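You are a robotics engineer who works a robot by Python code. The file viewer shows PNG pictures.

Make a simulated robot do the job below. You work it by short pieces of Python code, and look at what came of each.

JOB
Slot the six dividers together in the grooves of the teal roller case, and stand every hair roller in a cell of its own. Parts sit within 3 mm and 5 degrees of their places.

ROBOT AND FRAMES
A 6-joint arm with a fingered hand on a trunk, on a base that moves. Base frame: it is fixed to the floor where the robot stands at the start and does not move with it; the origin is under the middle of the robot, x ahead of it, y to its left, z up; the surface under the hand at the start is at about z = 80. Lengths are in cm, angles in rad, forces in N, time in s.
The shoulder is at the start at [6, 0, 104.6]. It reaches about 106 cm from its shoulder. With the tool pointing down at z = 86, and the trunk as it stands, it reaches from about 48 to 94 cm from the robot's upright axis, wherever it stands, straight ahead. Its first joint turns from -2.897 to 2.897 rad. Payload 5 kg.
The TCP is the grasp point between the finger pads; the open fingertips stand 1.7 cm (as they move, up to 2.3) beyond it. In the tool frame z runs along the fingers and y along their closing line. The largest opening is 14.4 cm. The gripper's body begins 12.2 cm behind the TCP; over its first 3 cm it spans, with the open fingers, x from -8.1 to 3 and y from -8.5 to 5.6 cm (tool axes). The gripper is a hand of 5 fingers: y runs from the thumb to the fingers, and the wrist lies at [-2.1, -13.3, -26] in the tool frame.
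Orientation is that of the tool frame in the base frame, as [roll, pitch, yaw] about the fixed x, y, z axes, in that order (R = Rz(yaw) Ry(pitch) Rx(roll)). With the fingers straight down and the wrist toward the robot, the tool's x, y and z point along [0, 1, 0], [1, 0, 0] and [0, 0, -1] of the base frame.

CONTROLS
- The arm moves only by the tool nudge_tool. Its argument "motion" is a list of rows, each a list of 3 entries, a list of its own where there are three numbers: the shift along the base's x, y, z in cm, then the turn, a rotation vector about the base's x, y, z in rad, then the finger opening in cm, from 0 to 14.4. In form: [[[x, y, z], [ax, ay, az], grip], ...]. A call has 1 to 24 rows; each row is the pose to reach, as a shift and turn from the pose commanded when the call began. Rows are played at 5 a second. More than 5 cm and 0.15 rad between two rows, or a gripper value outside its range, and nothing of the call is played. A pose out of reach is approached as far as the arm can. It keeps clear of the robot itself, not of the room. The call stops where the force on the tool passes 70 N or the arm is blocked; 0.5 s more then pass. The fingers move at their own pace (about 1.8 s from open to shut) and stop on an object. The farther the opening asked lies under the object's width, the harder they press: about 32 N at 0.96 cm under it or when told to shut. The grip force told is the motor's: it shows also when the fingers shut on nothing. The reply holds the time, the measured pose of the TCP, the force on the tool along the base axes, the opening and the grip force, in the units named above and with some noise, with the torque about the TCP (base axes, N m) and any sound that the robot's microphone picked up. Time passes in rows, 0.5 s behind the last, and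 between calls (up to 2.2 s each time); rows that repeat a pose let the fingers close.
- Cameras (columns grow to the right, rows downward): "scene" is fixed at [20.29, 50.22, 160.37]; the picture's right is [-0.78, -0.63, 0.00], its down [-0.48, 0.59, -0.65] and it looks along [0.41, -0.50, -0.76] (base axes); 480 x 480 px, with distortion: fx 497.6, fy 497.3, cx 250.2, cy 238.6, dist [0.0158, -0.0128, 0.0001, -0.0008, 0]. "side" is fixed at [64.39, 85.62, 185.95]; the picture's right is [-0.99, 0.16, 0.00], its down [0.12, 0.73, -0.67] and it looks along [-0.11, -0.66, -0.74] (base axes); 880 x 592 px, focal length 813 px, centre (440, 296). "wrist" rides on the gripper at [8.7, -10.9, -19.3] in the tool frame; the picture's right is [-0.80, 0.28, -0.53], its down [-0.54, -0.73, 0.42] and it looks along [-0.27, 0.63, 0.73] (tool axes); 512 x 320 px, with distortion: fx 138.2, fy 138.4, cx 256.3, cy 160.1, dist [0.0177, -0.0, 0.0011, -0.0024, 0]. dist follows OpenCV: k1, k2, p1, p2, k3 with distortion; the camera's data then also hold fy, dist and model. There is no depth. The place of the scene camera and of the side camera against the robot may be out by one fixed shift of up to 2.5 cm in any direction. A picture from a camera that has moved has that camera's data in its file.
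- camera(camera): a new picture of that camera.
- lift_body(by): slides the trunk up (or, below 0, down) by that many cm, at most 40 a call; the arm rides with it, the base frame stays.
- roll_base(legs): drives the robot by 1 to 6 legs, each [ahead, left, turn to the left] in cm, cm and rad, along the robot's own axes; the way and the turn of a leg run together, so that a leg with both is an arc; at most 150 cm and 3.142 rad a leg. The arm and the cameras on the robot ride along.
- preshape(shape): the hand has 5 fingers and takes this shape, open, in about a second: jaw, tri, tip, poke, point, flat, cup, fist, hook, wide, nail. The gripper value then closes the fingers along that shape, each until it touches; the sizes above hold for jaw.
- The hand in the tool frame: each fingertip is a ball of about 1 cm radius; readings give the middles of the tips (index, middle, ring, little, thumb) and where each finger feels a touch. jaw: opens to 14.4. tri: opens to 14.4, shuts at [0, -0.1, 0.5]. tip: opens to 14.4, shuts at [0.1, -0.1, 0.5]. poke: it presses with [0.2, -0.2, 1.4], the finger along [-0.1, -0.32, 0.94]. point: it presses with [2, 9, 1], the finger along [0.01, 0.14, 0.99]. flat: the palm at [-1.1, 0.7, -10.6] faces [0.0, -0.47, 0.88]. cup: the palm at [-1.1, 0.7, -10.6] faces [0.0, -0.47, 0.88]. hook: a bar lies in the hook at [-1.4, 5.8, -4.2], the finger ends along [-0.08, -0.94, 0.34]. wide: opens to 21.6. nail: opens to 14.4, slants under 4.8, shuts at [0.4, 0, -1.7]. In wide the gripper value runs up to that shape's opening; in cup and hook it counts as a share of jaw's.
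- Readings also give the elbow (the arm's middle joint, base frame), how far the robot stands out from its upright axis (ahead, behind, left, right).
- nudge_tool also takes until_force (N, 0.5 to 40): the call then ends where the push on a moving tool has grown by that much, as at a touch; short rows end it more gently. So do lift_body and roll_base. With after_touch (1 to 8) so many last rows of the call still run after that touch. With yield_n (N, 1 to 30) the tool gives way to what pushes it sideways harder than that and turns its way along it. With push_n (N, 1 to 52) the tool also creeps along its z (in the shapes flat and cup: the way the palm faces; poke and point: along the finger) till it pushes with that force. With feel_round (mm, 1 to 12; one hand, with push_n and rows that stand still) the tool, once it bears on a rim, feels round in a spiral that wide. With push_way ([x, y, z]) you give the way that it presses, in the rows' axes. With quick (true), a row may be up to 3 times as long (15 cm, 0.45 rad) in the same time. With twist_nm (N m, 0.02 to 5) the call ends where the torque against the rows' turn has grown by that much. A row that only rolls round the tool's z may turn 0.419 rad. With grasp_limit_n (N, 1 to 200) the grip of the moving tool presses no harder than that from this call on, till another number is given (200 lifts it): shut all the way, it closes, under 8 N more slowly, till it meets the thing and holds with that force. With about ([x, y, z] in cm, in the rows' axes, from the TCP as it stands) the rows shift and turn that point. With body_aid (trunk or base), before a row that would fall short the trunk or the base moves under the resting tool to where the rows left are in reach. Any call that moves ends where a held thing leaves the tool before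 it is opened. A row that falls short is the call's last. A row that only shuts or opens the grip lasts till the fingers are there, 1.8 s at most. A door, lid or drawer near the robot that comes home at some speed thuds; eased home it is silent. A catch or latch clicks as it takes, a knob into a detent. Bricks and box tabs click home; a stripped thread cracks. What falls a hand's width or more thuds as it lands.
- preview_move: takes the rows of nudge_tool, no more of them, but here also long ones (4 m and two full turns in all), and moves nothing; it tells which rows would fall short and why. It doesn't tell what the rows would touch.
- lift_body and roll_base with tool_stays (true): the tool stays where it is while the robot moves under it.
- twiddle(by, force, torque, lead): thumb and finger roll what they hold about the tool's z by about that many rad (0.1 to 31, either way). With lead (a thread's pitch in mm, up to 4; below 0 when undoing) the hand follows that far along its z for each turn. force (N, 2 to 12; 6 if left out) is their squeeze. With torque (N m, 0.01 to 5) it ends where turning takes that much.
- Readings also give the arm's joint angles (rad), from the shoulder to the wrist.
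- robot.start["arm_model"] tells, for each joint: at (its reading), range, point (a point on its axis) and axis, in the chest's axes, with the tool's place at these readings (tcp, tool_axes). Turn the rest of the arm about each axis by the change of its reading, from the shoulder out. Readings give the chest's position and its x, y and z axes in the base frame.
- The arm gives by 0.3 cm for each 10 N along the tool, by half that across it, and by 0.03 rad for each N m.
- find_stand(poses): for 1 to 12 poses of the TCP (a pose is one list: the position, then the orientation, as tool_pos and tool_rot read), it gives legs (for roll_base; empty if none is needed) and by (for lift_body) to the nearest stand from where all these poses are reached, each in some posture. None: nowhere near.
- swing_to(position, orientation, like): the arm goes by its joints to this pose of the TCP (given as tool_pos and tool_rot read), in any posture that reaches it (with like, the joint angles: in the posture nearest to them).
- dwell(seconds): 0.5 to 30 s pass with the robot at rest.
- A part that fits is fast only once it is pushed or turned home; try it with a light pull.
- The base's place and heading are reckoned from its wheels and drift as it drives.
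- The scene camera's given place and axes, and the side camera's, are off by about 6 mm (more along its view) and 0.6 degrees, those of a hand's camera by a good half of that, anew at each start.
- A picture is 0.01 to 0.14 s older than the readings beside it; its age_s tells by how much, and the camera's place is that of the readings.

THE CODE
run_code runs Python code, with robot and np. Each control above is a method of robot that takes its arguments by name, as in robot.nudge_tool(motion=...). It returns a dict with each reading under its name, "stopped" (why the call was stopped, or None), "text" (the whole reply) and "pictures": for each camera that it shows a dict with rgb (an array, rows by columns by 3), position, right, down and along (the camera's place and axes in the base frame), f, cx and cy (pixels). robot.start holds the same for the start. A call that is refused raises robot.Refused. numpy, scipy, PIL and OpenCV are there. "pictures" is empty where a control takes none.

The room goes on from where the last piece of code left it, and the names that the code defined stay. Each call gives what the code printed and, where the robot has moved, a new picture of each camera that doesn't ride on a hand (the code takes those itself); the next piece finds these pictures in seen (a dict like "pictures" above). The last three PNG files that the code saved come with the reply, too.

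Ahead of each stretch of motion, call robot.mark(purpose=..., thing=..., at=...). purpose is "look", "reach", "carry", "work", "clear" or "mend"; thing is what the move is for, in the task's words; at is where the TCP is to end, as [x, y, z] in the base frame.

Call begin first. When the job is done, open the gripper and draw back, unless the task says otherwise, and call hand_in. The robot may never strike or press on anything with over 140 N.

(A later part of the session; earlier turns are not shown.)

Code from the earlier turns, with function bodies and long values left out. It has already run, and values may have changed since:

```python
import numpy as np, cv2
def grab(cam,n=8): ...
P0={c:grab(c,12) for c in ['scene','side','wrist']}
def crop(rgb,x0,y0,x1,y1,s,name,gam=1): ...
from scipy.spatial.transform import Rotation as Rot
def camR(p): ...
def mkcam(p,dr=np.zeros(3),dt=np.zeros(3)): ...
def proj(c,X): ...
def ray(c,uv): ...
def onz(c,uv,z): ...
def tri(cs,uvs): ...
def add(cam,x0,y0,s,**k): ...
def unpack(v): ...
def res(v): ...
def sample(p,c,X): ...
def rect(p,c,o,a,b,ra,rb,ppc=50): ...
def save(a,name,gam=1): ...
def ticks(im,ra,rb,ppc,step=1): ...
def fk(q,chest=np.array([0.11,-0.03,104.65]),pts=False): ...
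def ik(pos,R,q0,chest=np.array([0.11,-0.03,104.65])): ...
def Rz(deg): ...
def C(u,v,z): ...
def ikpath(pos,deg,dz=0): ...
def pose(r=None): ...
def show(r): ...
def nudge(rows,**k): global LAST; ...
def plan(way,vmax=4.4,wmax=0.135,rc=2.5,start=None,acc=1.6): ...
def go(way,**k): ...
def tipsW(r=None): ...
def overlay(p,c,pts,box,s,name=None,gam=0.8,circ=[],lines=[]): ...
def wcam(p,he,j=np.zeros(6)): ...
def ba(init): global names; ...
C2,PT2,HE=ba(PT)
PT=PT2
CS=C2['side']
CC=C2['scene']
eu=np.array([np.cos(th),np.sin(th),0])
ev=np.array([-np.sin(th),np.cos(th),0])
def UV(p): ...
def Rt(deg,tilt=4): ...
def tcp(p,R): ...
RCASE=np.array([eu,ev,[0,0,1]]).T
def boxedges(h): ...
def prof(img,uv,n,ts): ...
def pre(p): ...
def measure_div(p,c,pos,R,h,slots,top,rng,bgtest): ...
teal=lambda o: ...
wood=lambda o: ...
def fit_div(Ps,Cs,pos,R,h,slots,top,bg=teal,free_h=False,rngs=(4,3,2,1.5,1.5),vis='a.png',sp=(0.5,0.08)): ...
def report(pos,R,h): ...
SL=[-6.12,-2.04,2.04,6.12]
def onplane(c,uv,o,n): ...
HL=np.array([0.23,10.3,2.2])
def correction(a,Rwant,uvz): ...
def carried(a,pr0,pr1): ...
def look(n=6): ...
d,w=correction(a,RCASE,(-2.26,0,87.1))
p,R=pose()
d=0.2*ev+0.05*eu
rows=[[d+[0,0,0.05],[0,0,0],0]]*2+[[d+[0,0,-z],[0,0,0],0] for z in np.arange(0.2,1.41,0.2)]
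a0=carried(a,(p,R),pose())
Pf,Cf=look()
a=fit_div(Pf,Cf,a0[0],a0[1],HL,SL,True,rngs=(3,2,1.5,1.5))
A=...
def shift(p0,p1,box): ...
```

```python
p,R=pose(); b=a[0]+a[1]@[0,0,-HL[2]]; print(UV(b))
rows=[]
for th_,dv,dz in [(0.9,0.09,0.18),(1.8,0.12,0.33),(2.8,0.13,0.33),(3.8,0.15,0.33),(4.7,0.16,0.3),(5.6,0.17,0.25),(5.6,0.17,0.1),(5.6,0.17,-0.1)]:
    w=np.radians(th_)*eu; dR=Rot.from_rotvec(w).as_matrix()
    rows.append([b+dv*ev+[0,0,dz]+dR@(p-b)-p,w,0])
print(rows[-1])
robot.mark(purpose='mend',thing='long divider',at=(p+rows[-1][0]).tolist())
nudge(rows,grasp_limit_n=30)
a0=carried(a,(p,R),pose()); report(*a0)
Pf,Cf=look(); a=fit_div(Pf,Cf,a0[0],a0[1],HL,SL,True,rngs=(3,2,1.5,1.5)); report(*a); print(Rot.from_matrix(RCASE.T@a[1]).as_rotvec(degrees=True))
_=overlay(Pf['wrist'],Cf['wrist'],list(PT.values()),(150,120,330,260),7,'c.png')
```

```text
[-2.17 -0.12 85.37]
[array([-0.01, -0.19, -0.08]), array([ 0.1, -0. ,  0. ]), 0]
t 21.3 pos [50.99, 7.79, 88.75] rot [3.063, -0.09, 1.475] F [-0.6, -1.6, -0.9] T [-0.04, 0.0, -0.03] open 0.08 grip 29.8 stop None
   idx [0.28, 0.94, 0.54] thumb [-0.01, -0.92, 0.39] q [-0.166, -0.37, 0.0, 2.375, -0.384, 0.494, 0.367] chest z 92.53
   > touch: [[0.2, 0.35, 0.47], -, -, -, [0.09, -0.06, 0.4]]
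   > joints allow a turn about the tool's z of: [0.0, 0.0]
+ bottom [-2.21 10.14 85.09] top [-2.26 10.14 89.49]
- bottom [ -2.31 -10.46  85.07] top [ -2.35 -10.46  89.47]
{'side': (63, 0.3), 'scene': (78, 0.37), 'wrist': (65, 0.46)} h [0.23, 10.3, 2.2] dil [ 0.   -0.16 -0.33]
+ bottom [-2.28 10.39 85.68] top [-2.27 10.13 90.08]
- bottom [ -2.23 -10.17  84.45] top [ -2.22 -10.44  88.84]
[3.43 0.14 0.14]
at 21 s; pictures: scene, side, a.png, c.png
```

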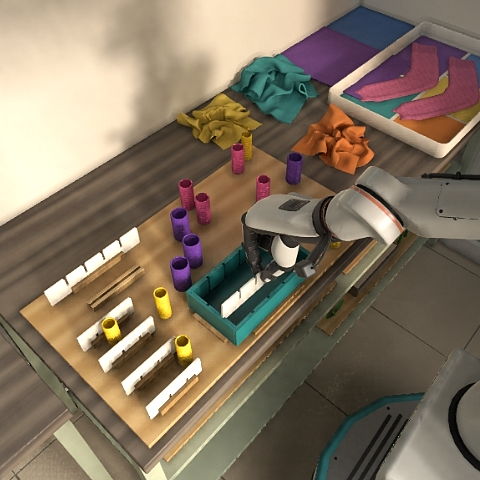

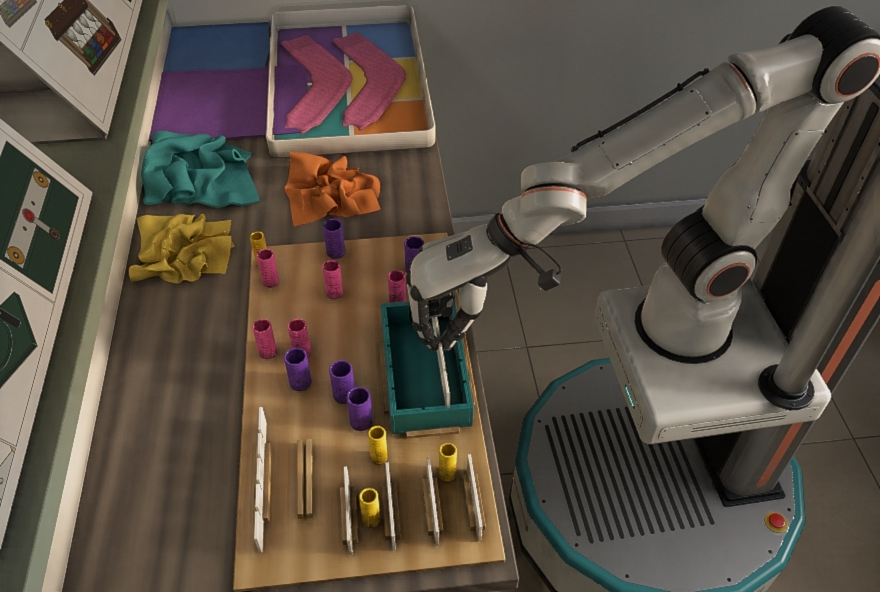

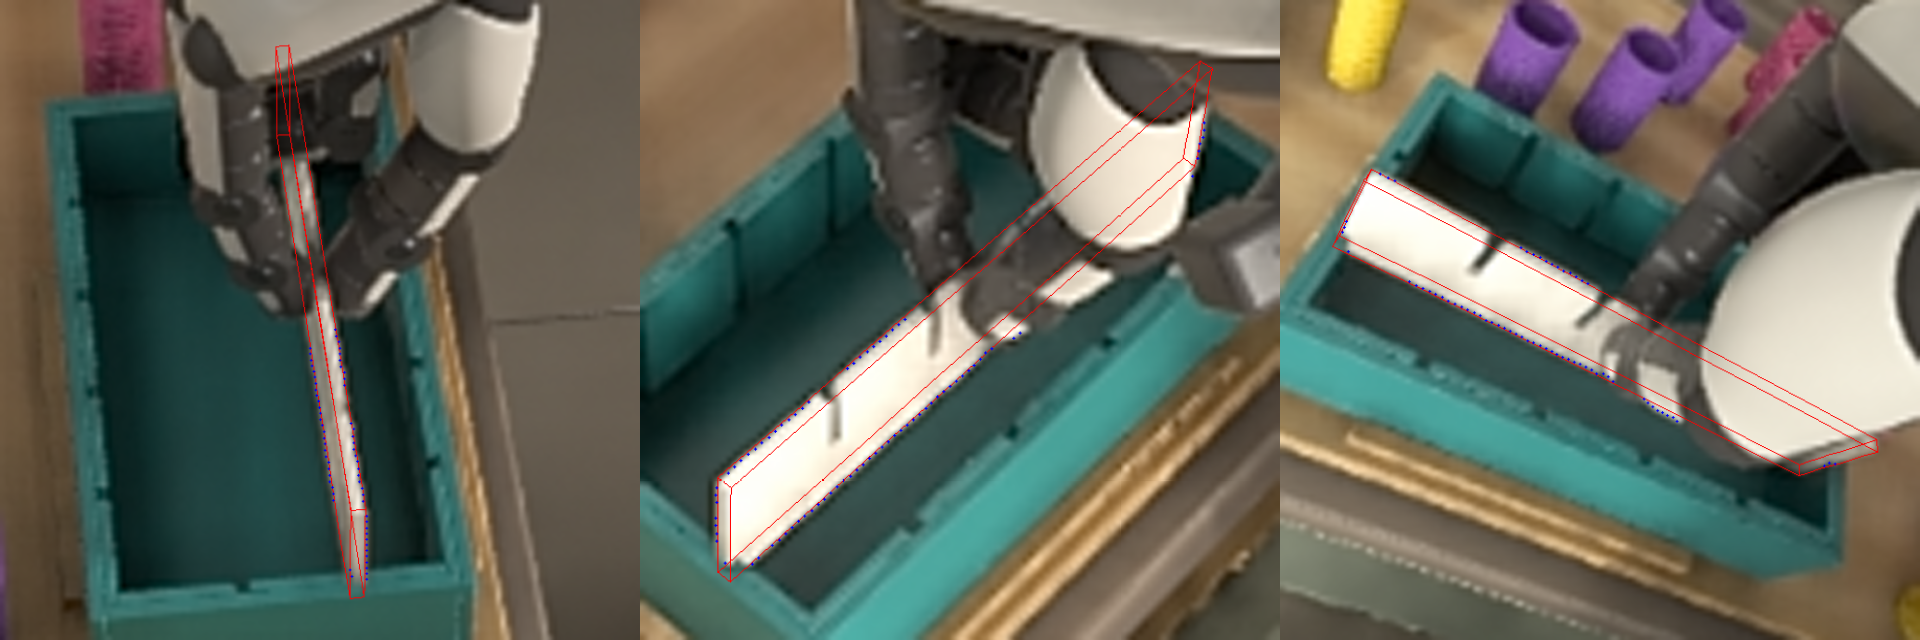

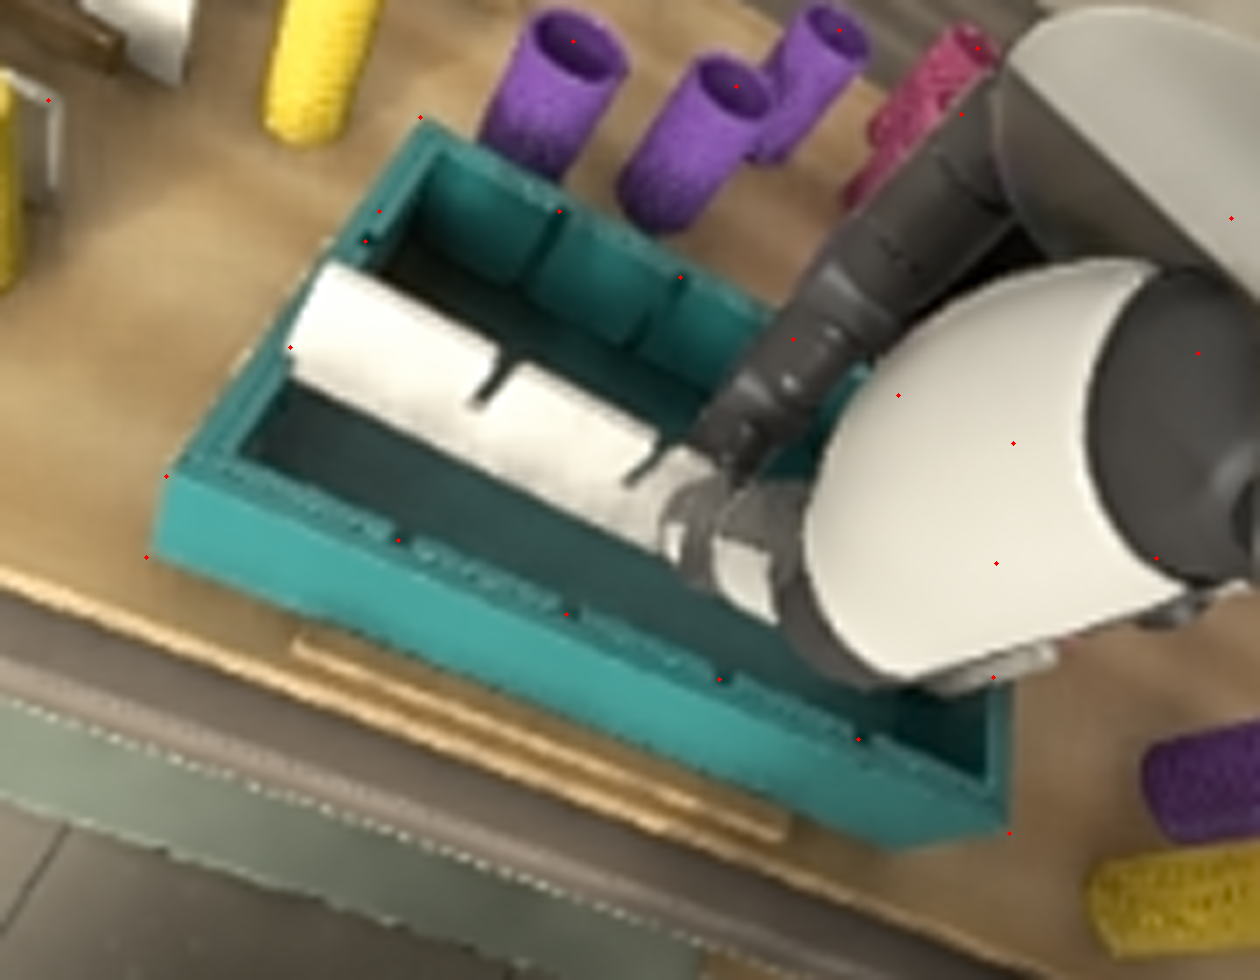

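```python
p,R=pose(); b=a[0]+a[1]@[0,0,-HL[2]]; print(UV(b),UV(p))
rows=[]
for th_,dv,dz in [(-1,-0.06,0.05),(-2,-0.09,0.0),(-3,-0.1,-0.2),(-3.8,-0.1,-0.5)]+[(-3.8,-0.1,-z) for z in np.arange(0.9,3.8,0.3)]:
    w=np.radians(th_)*eu; dR=Rot.from_rotvec(w).as_matrix()
    rows.append([b+dv*ev+[0,0,dz]+dR@(p-b)-p,w,0])
print(rows[-1])
robot.mark(purpose='carry',thing='long divider',at=(p+rows[-1][0]).tolist())
nudge(rows,until_force=4)
a0=carried(a,(p,R),pose()); report(*a0)
Pf,Cf=look(); a=fit_div(Pf,Cf,a0[0],a0[1],HL,SL,True,rngs=(3,2,1.5,1.5)); report(*a); print(Rot.from_matrix(RCASE.T@a[1]).as_rotvec(degrees=True))
crop(Pf['side']['rgbf'],380,290,490,430,8,'b.png',0.8)
_=overlay(Pf['wrist'],Cf['wrist'],list(PT.values()),(150,120,330,260),7,'c.png')
```

```text
[-2.26  0.11 85.07] [-2.41 -0.15 88.75]
[array([ 0.01,  0.14, -3.59]), array([-0.07,  0.  , -0.  ]), 0]
t 24.6 pos [51.06, 8.08, 85.94] rot [3.051, -0.026, 1.476] F [-0.6, -1.2, 1.9] T [-0.04, 0.02, -0.06] open 0.05 grip 30.1 stop stopped in row 14: the force on the tool changed by as much as was asked; the commanded pose now lies on the row's line, as far along as the tool got
   idx [0.36, 0.88, 0.52] thumb [0.07, -0.91, 0.4] q [-0.225, -0.326, 0.0, 2.412, -0.646, 0.45, 0.641] chest z 92.53
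   > touch: [[0.25, 0.28, 0.53], -, -, -, [0.09, -0.06, 0.41]]
   > joints allow a turn about the tool's z of: [3.491, 0.0]
   > stopped in row 14: the force on the tool changed by as much as was asked; the commanded pose now lies on the row's line, as far along as the tool got
+ bottom [-2.2  10.46 82.2 ] top [-2.22 10.48 86.6 ]
- bottom [ -2.14 -10.14  82.3 ] top [ -2.17 -10.12  86.7 ]
{'side': (4, 0.54), 'scene': (30, 0.24), 'wrist': (35, 0.25)} h [0.23, 10.3, 2.2] dil [-0.05  0.   -0.18]
+ bottom [-2.48  9.98 82.21] top [-2.31 10.24 86.6 ]
- bottom [ -3.2  -10.57  83.45] top [ -3.04 -10.31  87.84]
[-3.41  2.14 -2.07]
at 25 s; pictures: scene, side, a.png, b.png, c.png
```

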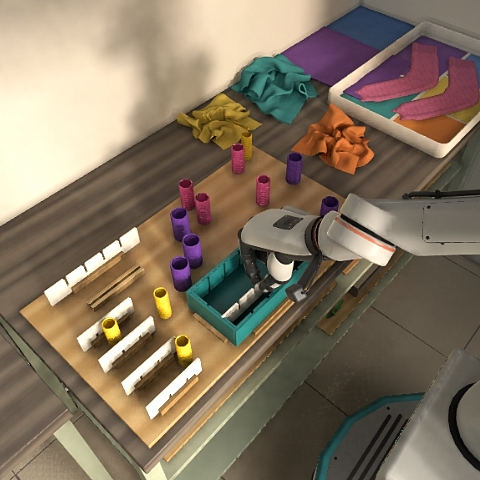

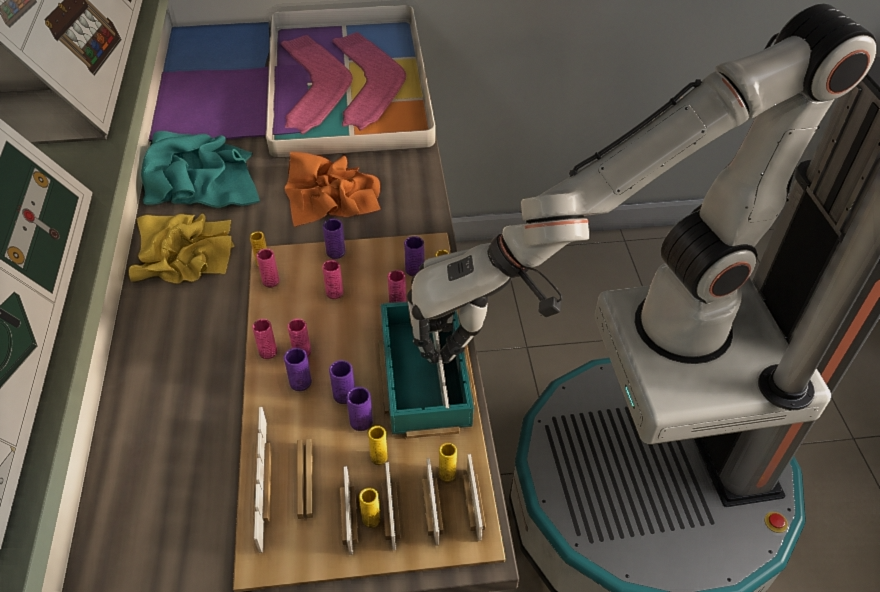

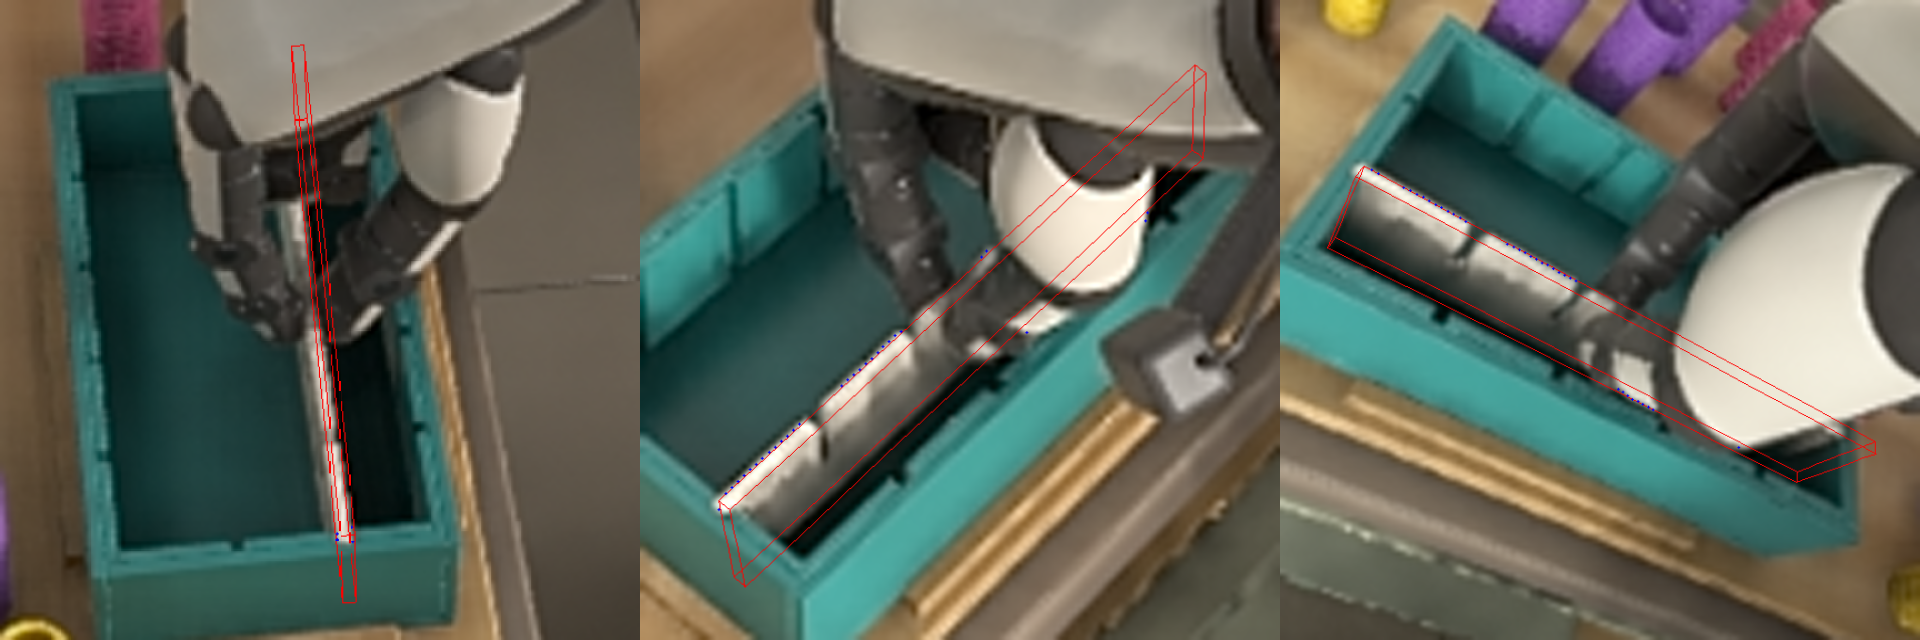

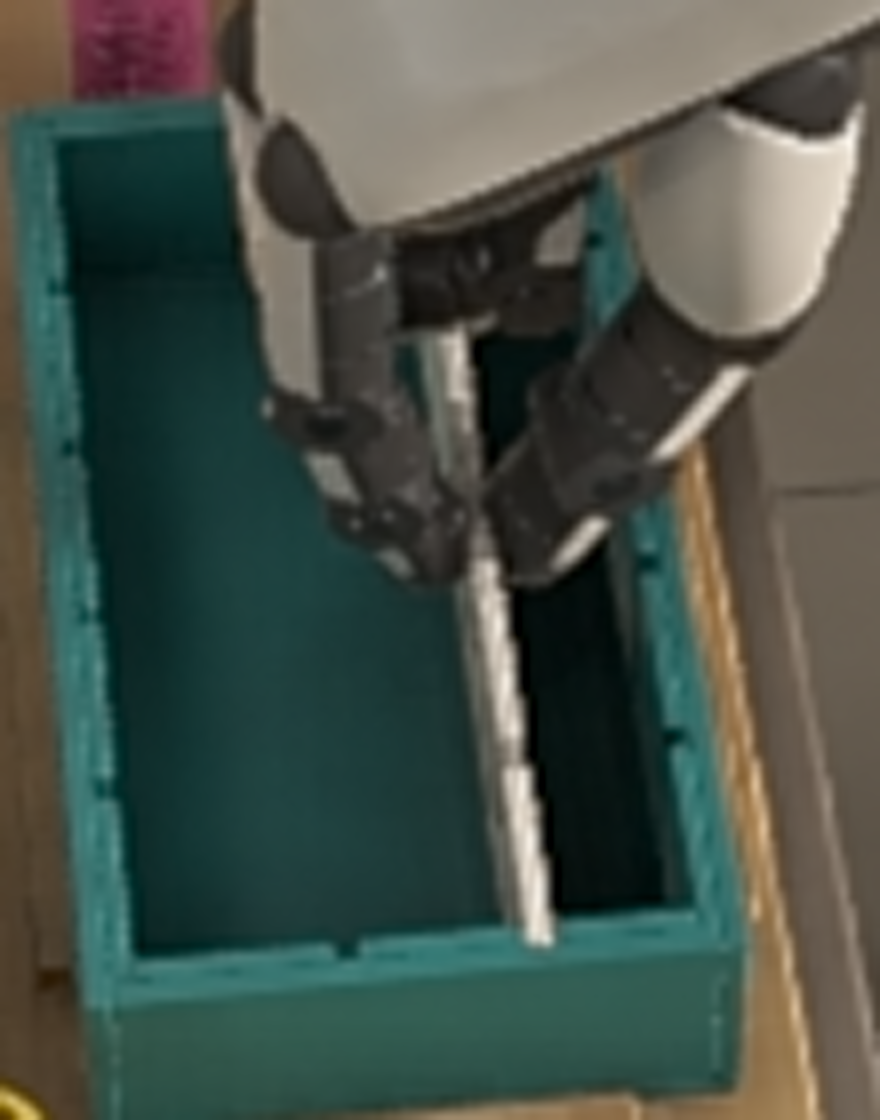

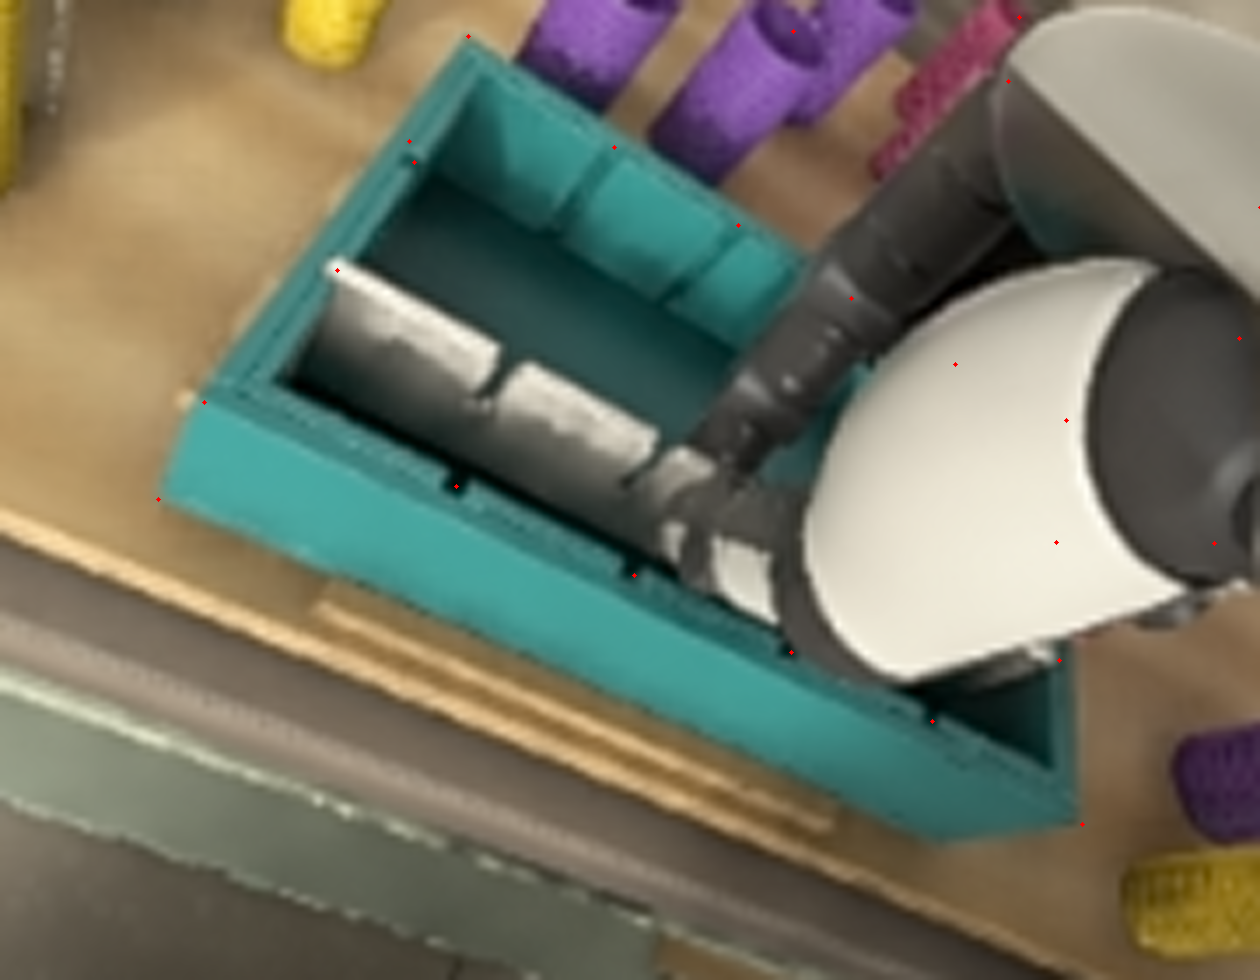

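```python
for U,V in [(630,305),(517,408),(397,508),(277,622),(225,668)]:
    print(UV(onplane(CC,(175+U/8,215+V/8),C(5.2,0,0),eu)))
for U,V in [(330,293),(500,283),(240,305),(420,292)]:
    print(UV(onplane(CS,(370+U/8,285+V/8),C(0,-10.05,0),ev)))
for U,V in [(362,668),(510,632)]:
    print(UV(onplane(C2['wa'],(U/7,V/7),C(0,10.05,0),ev)))
for U,V in [(752,668),(868,750),(983,822),(1090,888)]:
    print(UV(onplane(C2['wa'],(U/7,V/7),C(5.2,0,0),eu)))
print(UV(onplane(CS,(380+541/8,290+945/8),C(0,10.3,0),ev)))
```

```text
[ 5.2  -6.24 82.09]
[ 5.2  -2.09 81.95]
[ 5.2   2.13 82.16]
[ 5.2   6.19 81.84]
[ 5.2   7.9  81.83]
[  1.24 -10.05  82.34]
[ -2.3  -10.05  82.21]
[  3.11 -10.05  82.2 ]
[ -0.63 -10.05  82.13]
[-2.05 10.05 82.18]
[ 1.53 10.05 81.9 ]
[ 5.2   6.25 82.01]
[ 5.2   2.31 81.62]
[ 5.2  -1.99 81.83]
[ 5.2  -6.23 82.11]
[-2.24 10.3  86.25]
at 25 s; pictures: none, as the robot has not moved
```

```python
p,R=pose()
robot.mark(purpose='clear',thing='long divider',at=(p+[0,0,5]).tolist())
nudge([[[0.03,0,0.03],[0,0,0],0.85]])
PIN=np.array([0.12,0.02,0.46])
L1c=(PT['L1l']+PT['L1r'])/2
RG=Rt(-2.6,4.7); g=tcp([L1c[0],L1c[1],84.85],RG); print(g)
p,R=pose()
robot.mark(purpose='reach',thing='long divider',at=g.tolist())
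go([(p+[0,0,3],None,0.85),(p+[1,1,6.5],None,1.2),(g+[-2,-1,7],RG,1.9),(g+[0,0,4.5],RG,1.9),(g,RG,1.9)],vmax=4.2,acc=1.2,rc=1.5)
Pg,Cg=look(4)
tw=tipsW(); print(tw[[0,4]],L1c); circ=[(tw[0],1),(tw[4],1)]
overlay(Pg['side'],CS,list(PT.values()),(210,390,350,560),6,'a.png',circ=circ)
overlay(Pg['wrist'],Cg['wrist'],list(PT.values()),(130,120,330,280),6,'b.png',circ=circ)
_=overlay(Pg['scene'],CC,list(PT.values()),(175,205,335,355),7,'c.png')
```

```text
t 25.8 pos [51.16, 7.95, 85.97] rot [3.052, -0.024, 1.478] F [0.0, 1.1, 0.0] T [-0.01, -0.04, -0.04] open 0.89 grip 0.1 stop None
   idx [0.23, 1.18, 0.52] thumb [-0.05, -1.33, 0.3] q [-0.223, -0.325, 0.0, 2.409, -0.639, 0.452, 0.632] chest z 92.53
   > touch: [-, -, -, -, [-0.04, -1.5, -0.05]]
   > joints allow a turn about the tool's z of: [3.491, 0.0]
[78.98 23.6  85.31]
t 29.7 pos [78.89, 23.46, 85.24] rot [3.061, -0.002, 1.489] F [-0.1, 0.2, 0.4] T [-0.02, 0.0, -0.02] open 1.73 grip 0.0 stop None
   idx [0.08, 1.89, 0.64] thumb [0.05, -2.09, 0.32] q [-0.375, 0.545, 0.0, 1.386, -0.721, 0.703, 0.63] chest z 92.64
   > joints allow a turn about the tool's z of: [1.222, -0.349]
[[80.83 23.38 84.75]
 [76.84 23.68 84.75]] [79.05 23.72 85.71]
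at 30 s; pictures: scene, side, a.png, b.png, c.png
```

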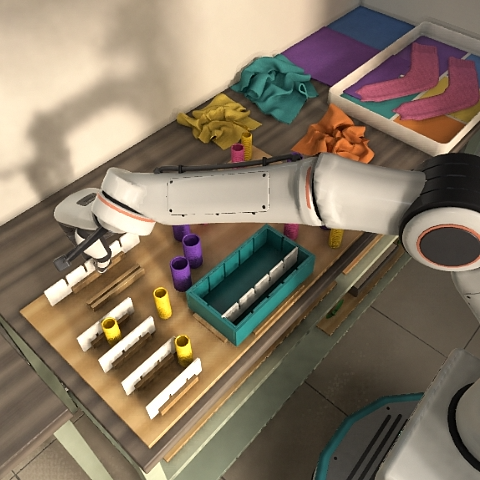

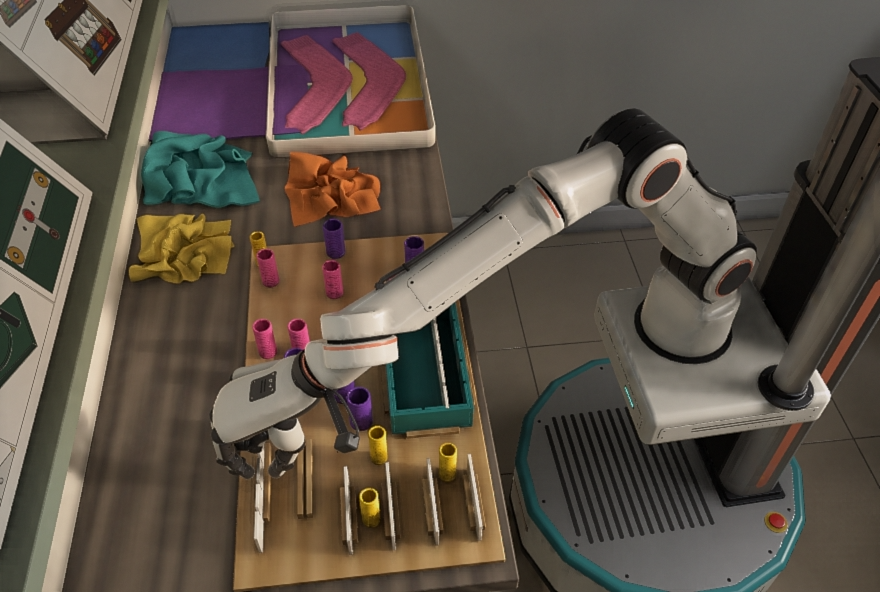

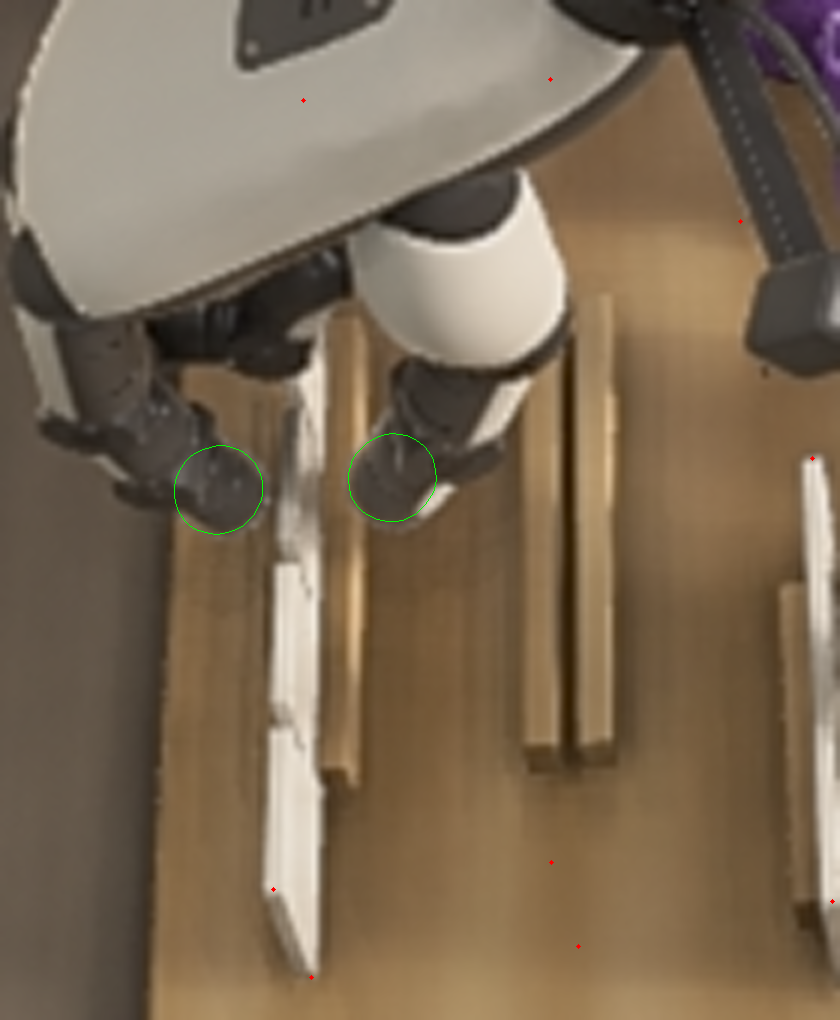

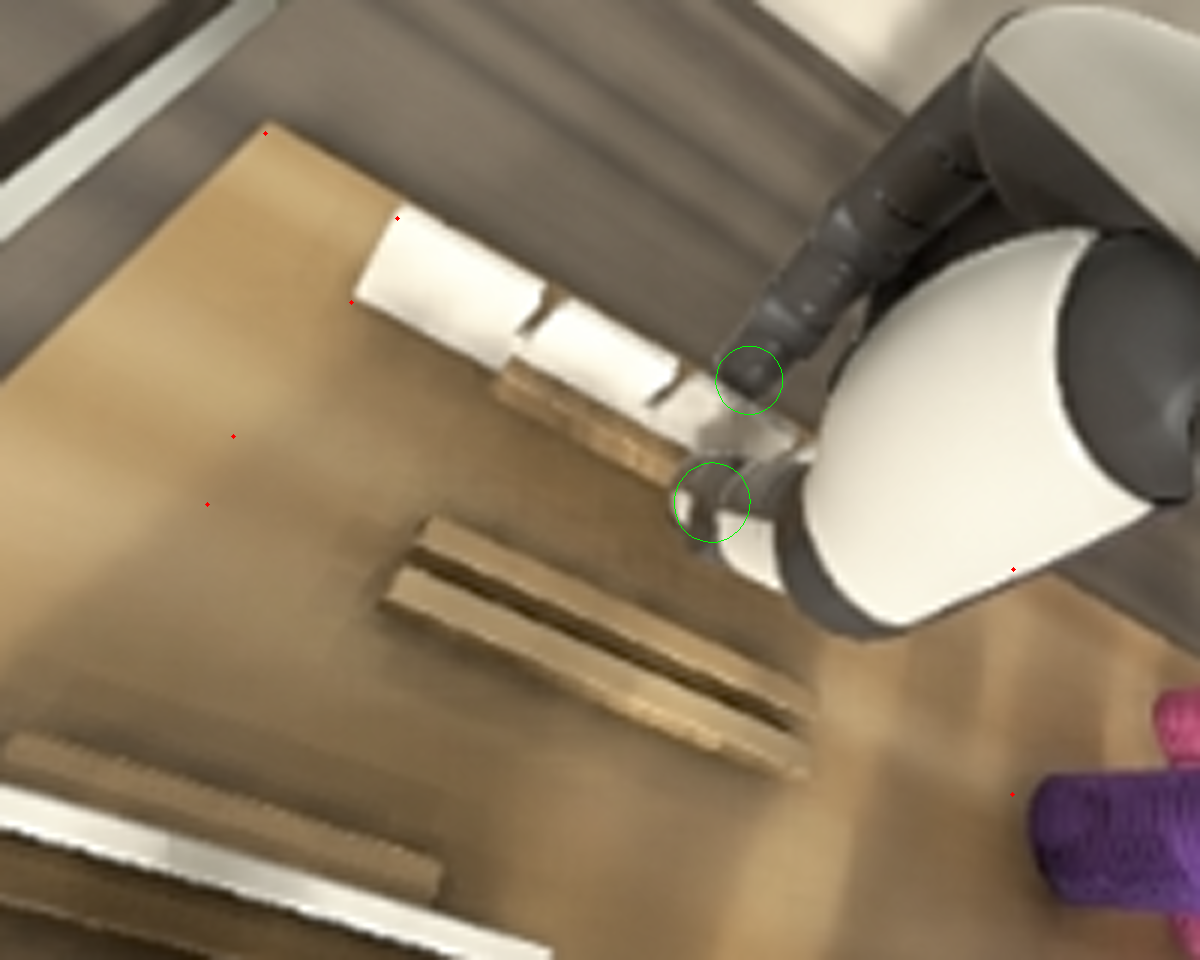

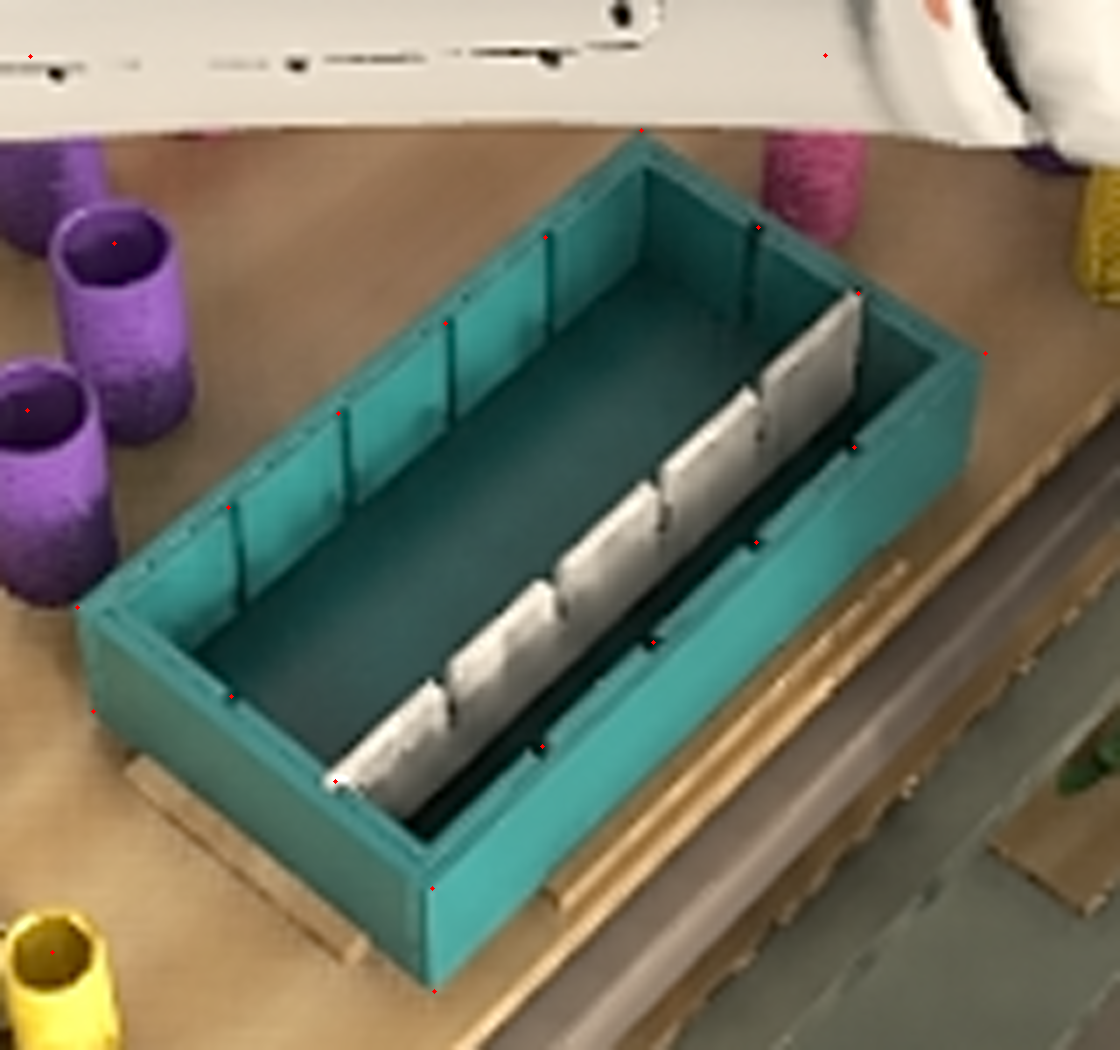

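```python
p,R=pose(); g=tcp([L1c[0]+0.03,L1c[1],84.85],RG); d=g-p; print(d)
nudge([[d,[0,0,0],1.9],[d,[0,0,0],0]],grasp_limit_n=30)
p,R=pose(); GRASP=(p.copy(),R.copy()); HL=np.array([0.22,10.3,2.25])
a=(np.r_[L1c[:2],81.15+HL[2]],RCASE,HL)
t=p+(C(1.28,0,87.4)-np.r_[L1c[:2],81.15])
robot.mark(purpose='carry',thing='long divider',at=t.tolist())
go([(p+[0,0,9.3],None,0),(np.r_[t[:2]+[1.5,1],94.5],None,0),(t+[0,0,1.2],None,0),(t,None,0)],vmax=4,acc=1.0,rc=1.2)
a0=carried(a,GRASP,pose()); report(*a0)
Pf,Cf=look(); a=fit_div(Pf,Cf,a0[0],a0[1],HL,SL,True); report(*a); print(Rot.from_matrix(RCASE.T@a[1]).as_rotvec(degrees=True))
crop(Pf['side']['rgbf'],390,365,460,425,16,'b.png',0.8)
_=overlay(Pf['wrist'],Cf['wrist'],list(PT.values()),(150,120,330,260),7,'c.png')
```

```text
[0.12 0.14 0.07]
t 31.0 pos [79.02, 23.64, 85.3] rot [3.061, -0.002, 1.489] F [2.4, -0.1, 0.0] T [0.03, -0.01, -0.06] open 0.02 grip 30.1 stop None
   idx [0.24, 0.79, 0.59] thumb [0.04, -1.29, 0.37] q [-0.377, 0.548, 0.0, 1.375, -0.719, 0.71, 0.625] chest z 92.64
   > touch: [[0.18, 0.26, 0.64], -, -, -, [0.02, -0.39, 0.34]]
   > joints allow a turn about the tool's z of: [1.047, -0.349]
t 35.0 pos [54.56, 7.93, 91.51] rot [3.061, -0.002, 1.489] F [0.6, 0.4, -0.2] T [0.02, 0.01, -0.01] open 0.02 grip 30.1 stop None
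   idx [0.27, 0.67, 0.62] thumb [-0.02, -1.01, 0.33] q [-0.206, -0.278, 0.0, 2.218, -0.541, 0.609, 0.401] chest z 92.69
   > touch: [[0.18, 0.04, 0.46], -, -, -, [0.17, -0.32, 0.33]]
   > joints allow a turn about the tool's z of: [3.665, 0.0]
+ bottom [ 1.17 10.52 87.36] top [ 1.17 10.52 91.86]
- bottom [  1.17 -10.08  87.36] top [  1.17 -10.08  91.86]
{'side': (88, 0.18), 'scene': (73, 0.44), 'wrist': (61, 0.31)} h [0.22, 10.3, 2.25] dil [-0.02 -0.08 -0.27]
+ bottom [-0.11 10.5  87.86] top [ 0.05 10.47 92.36]
- bottom [ 2.03 -9.99 87.69] top [  2.19 -10.01  92.19]
[0.38 2.   5.98]
at 35 s; pictures: scene, side, a.png, b.png, c.png
```

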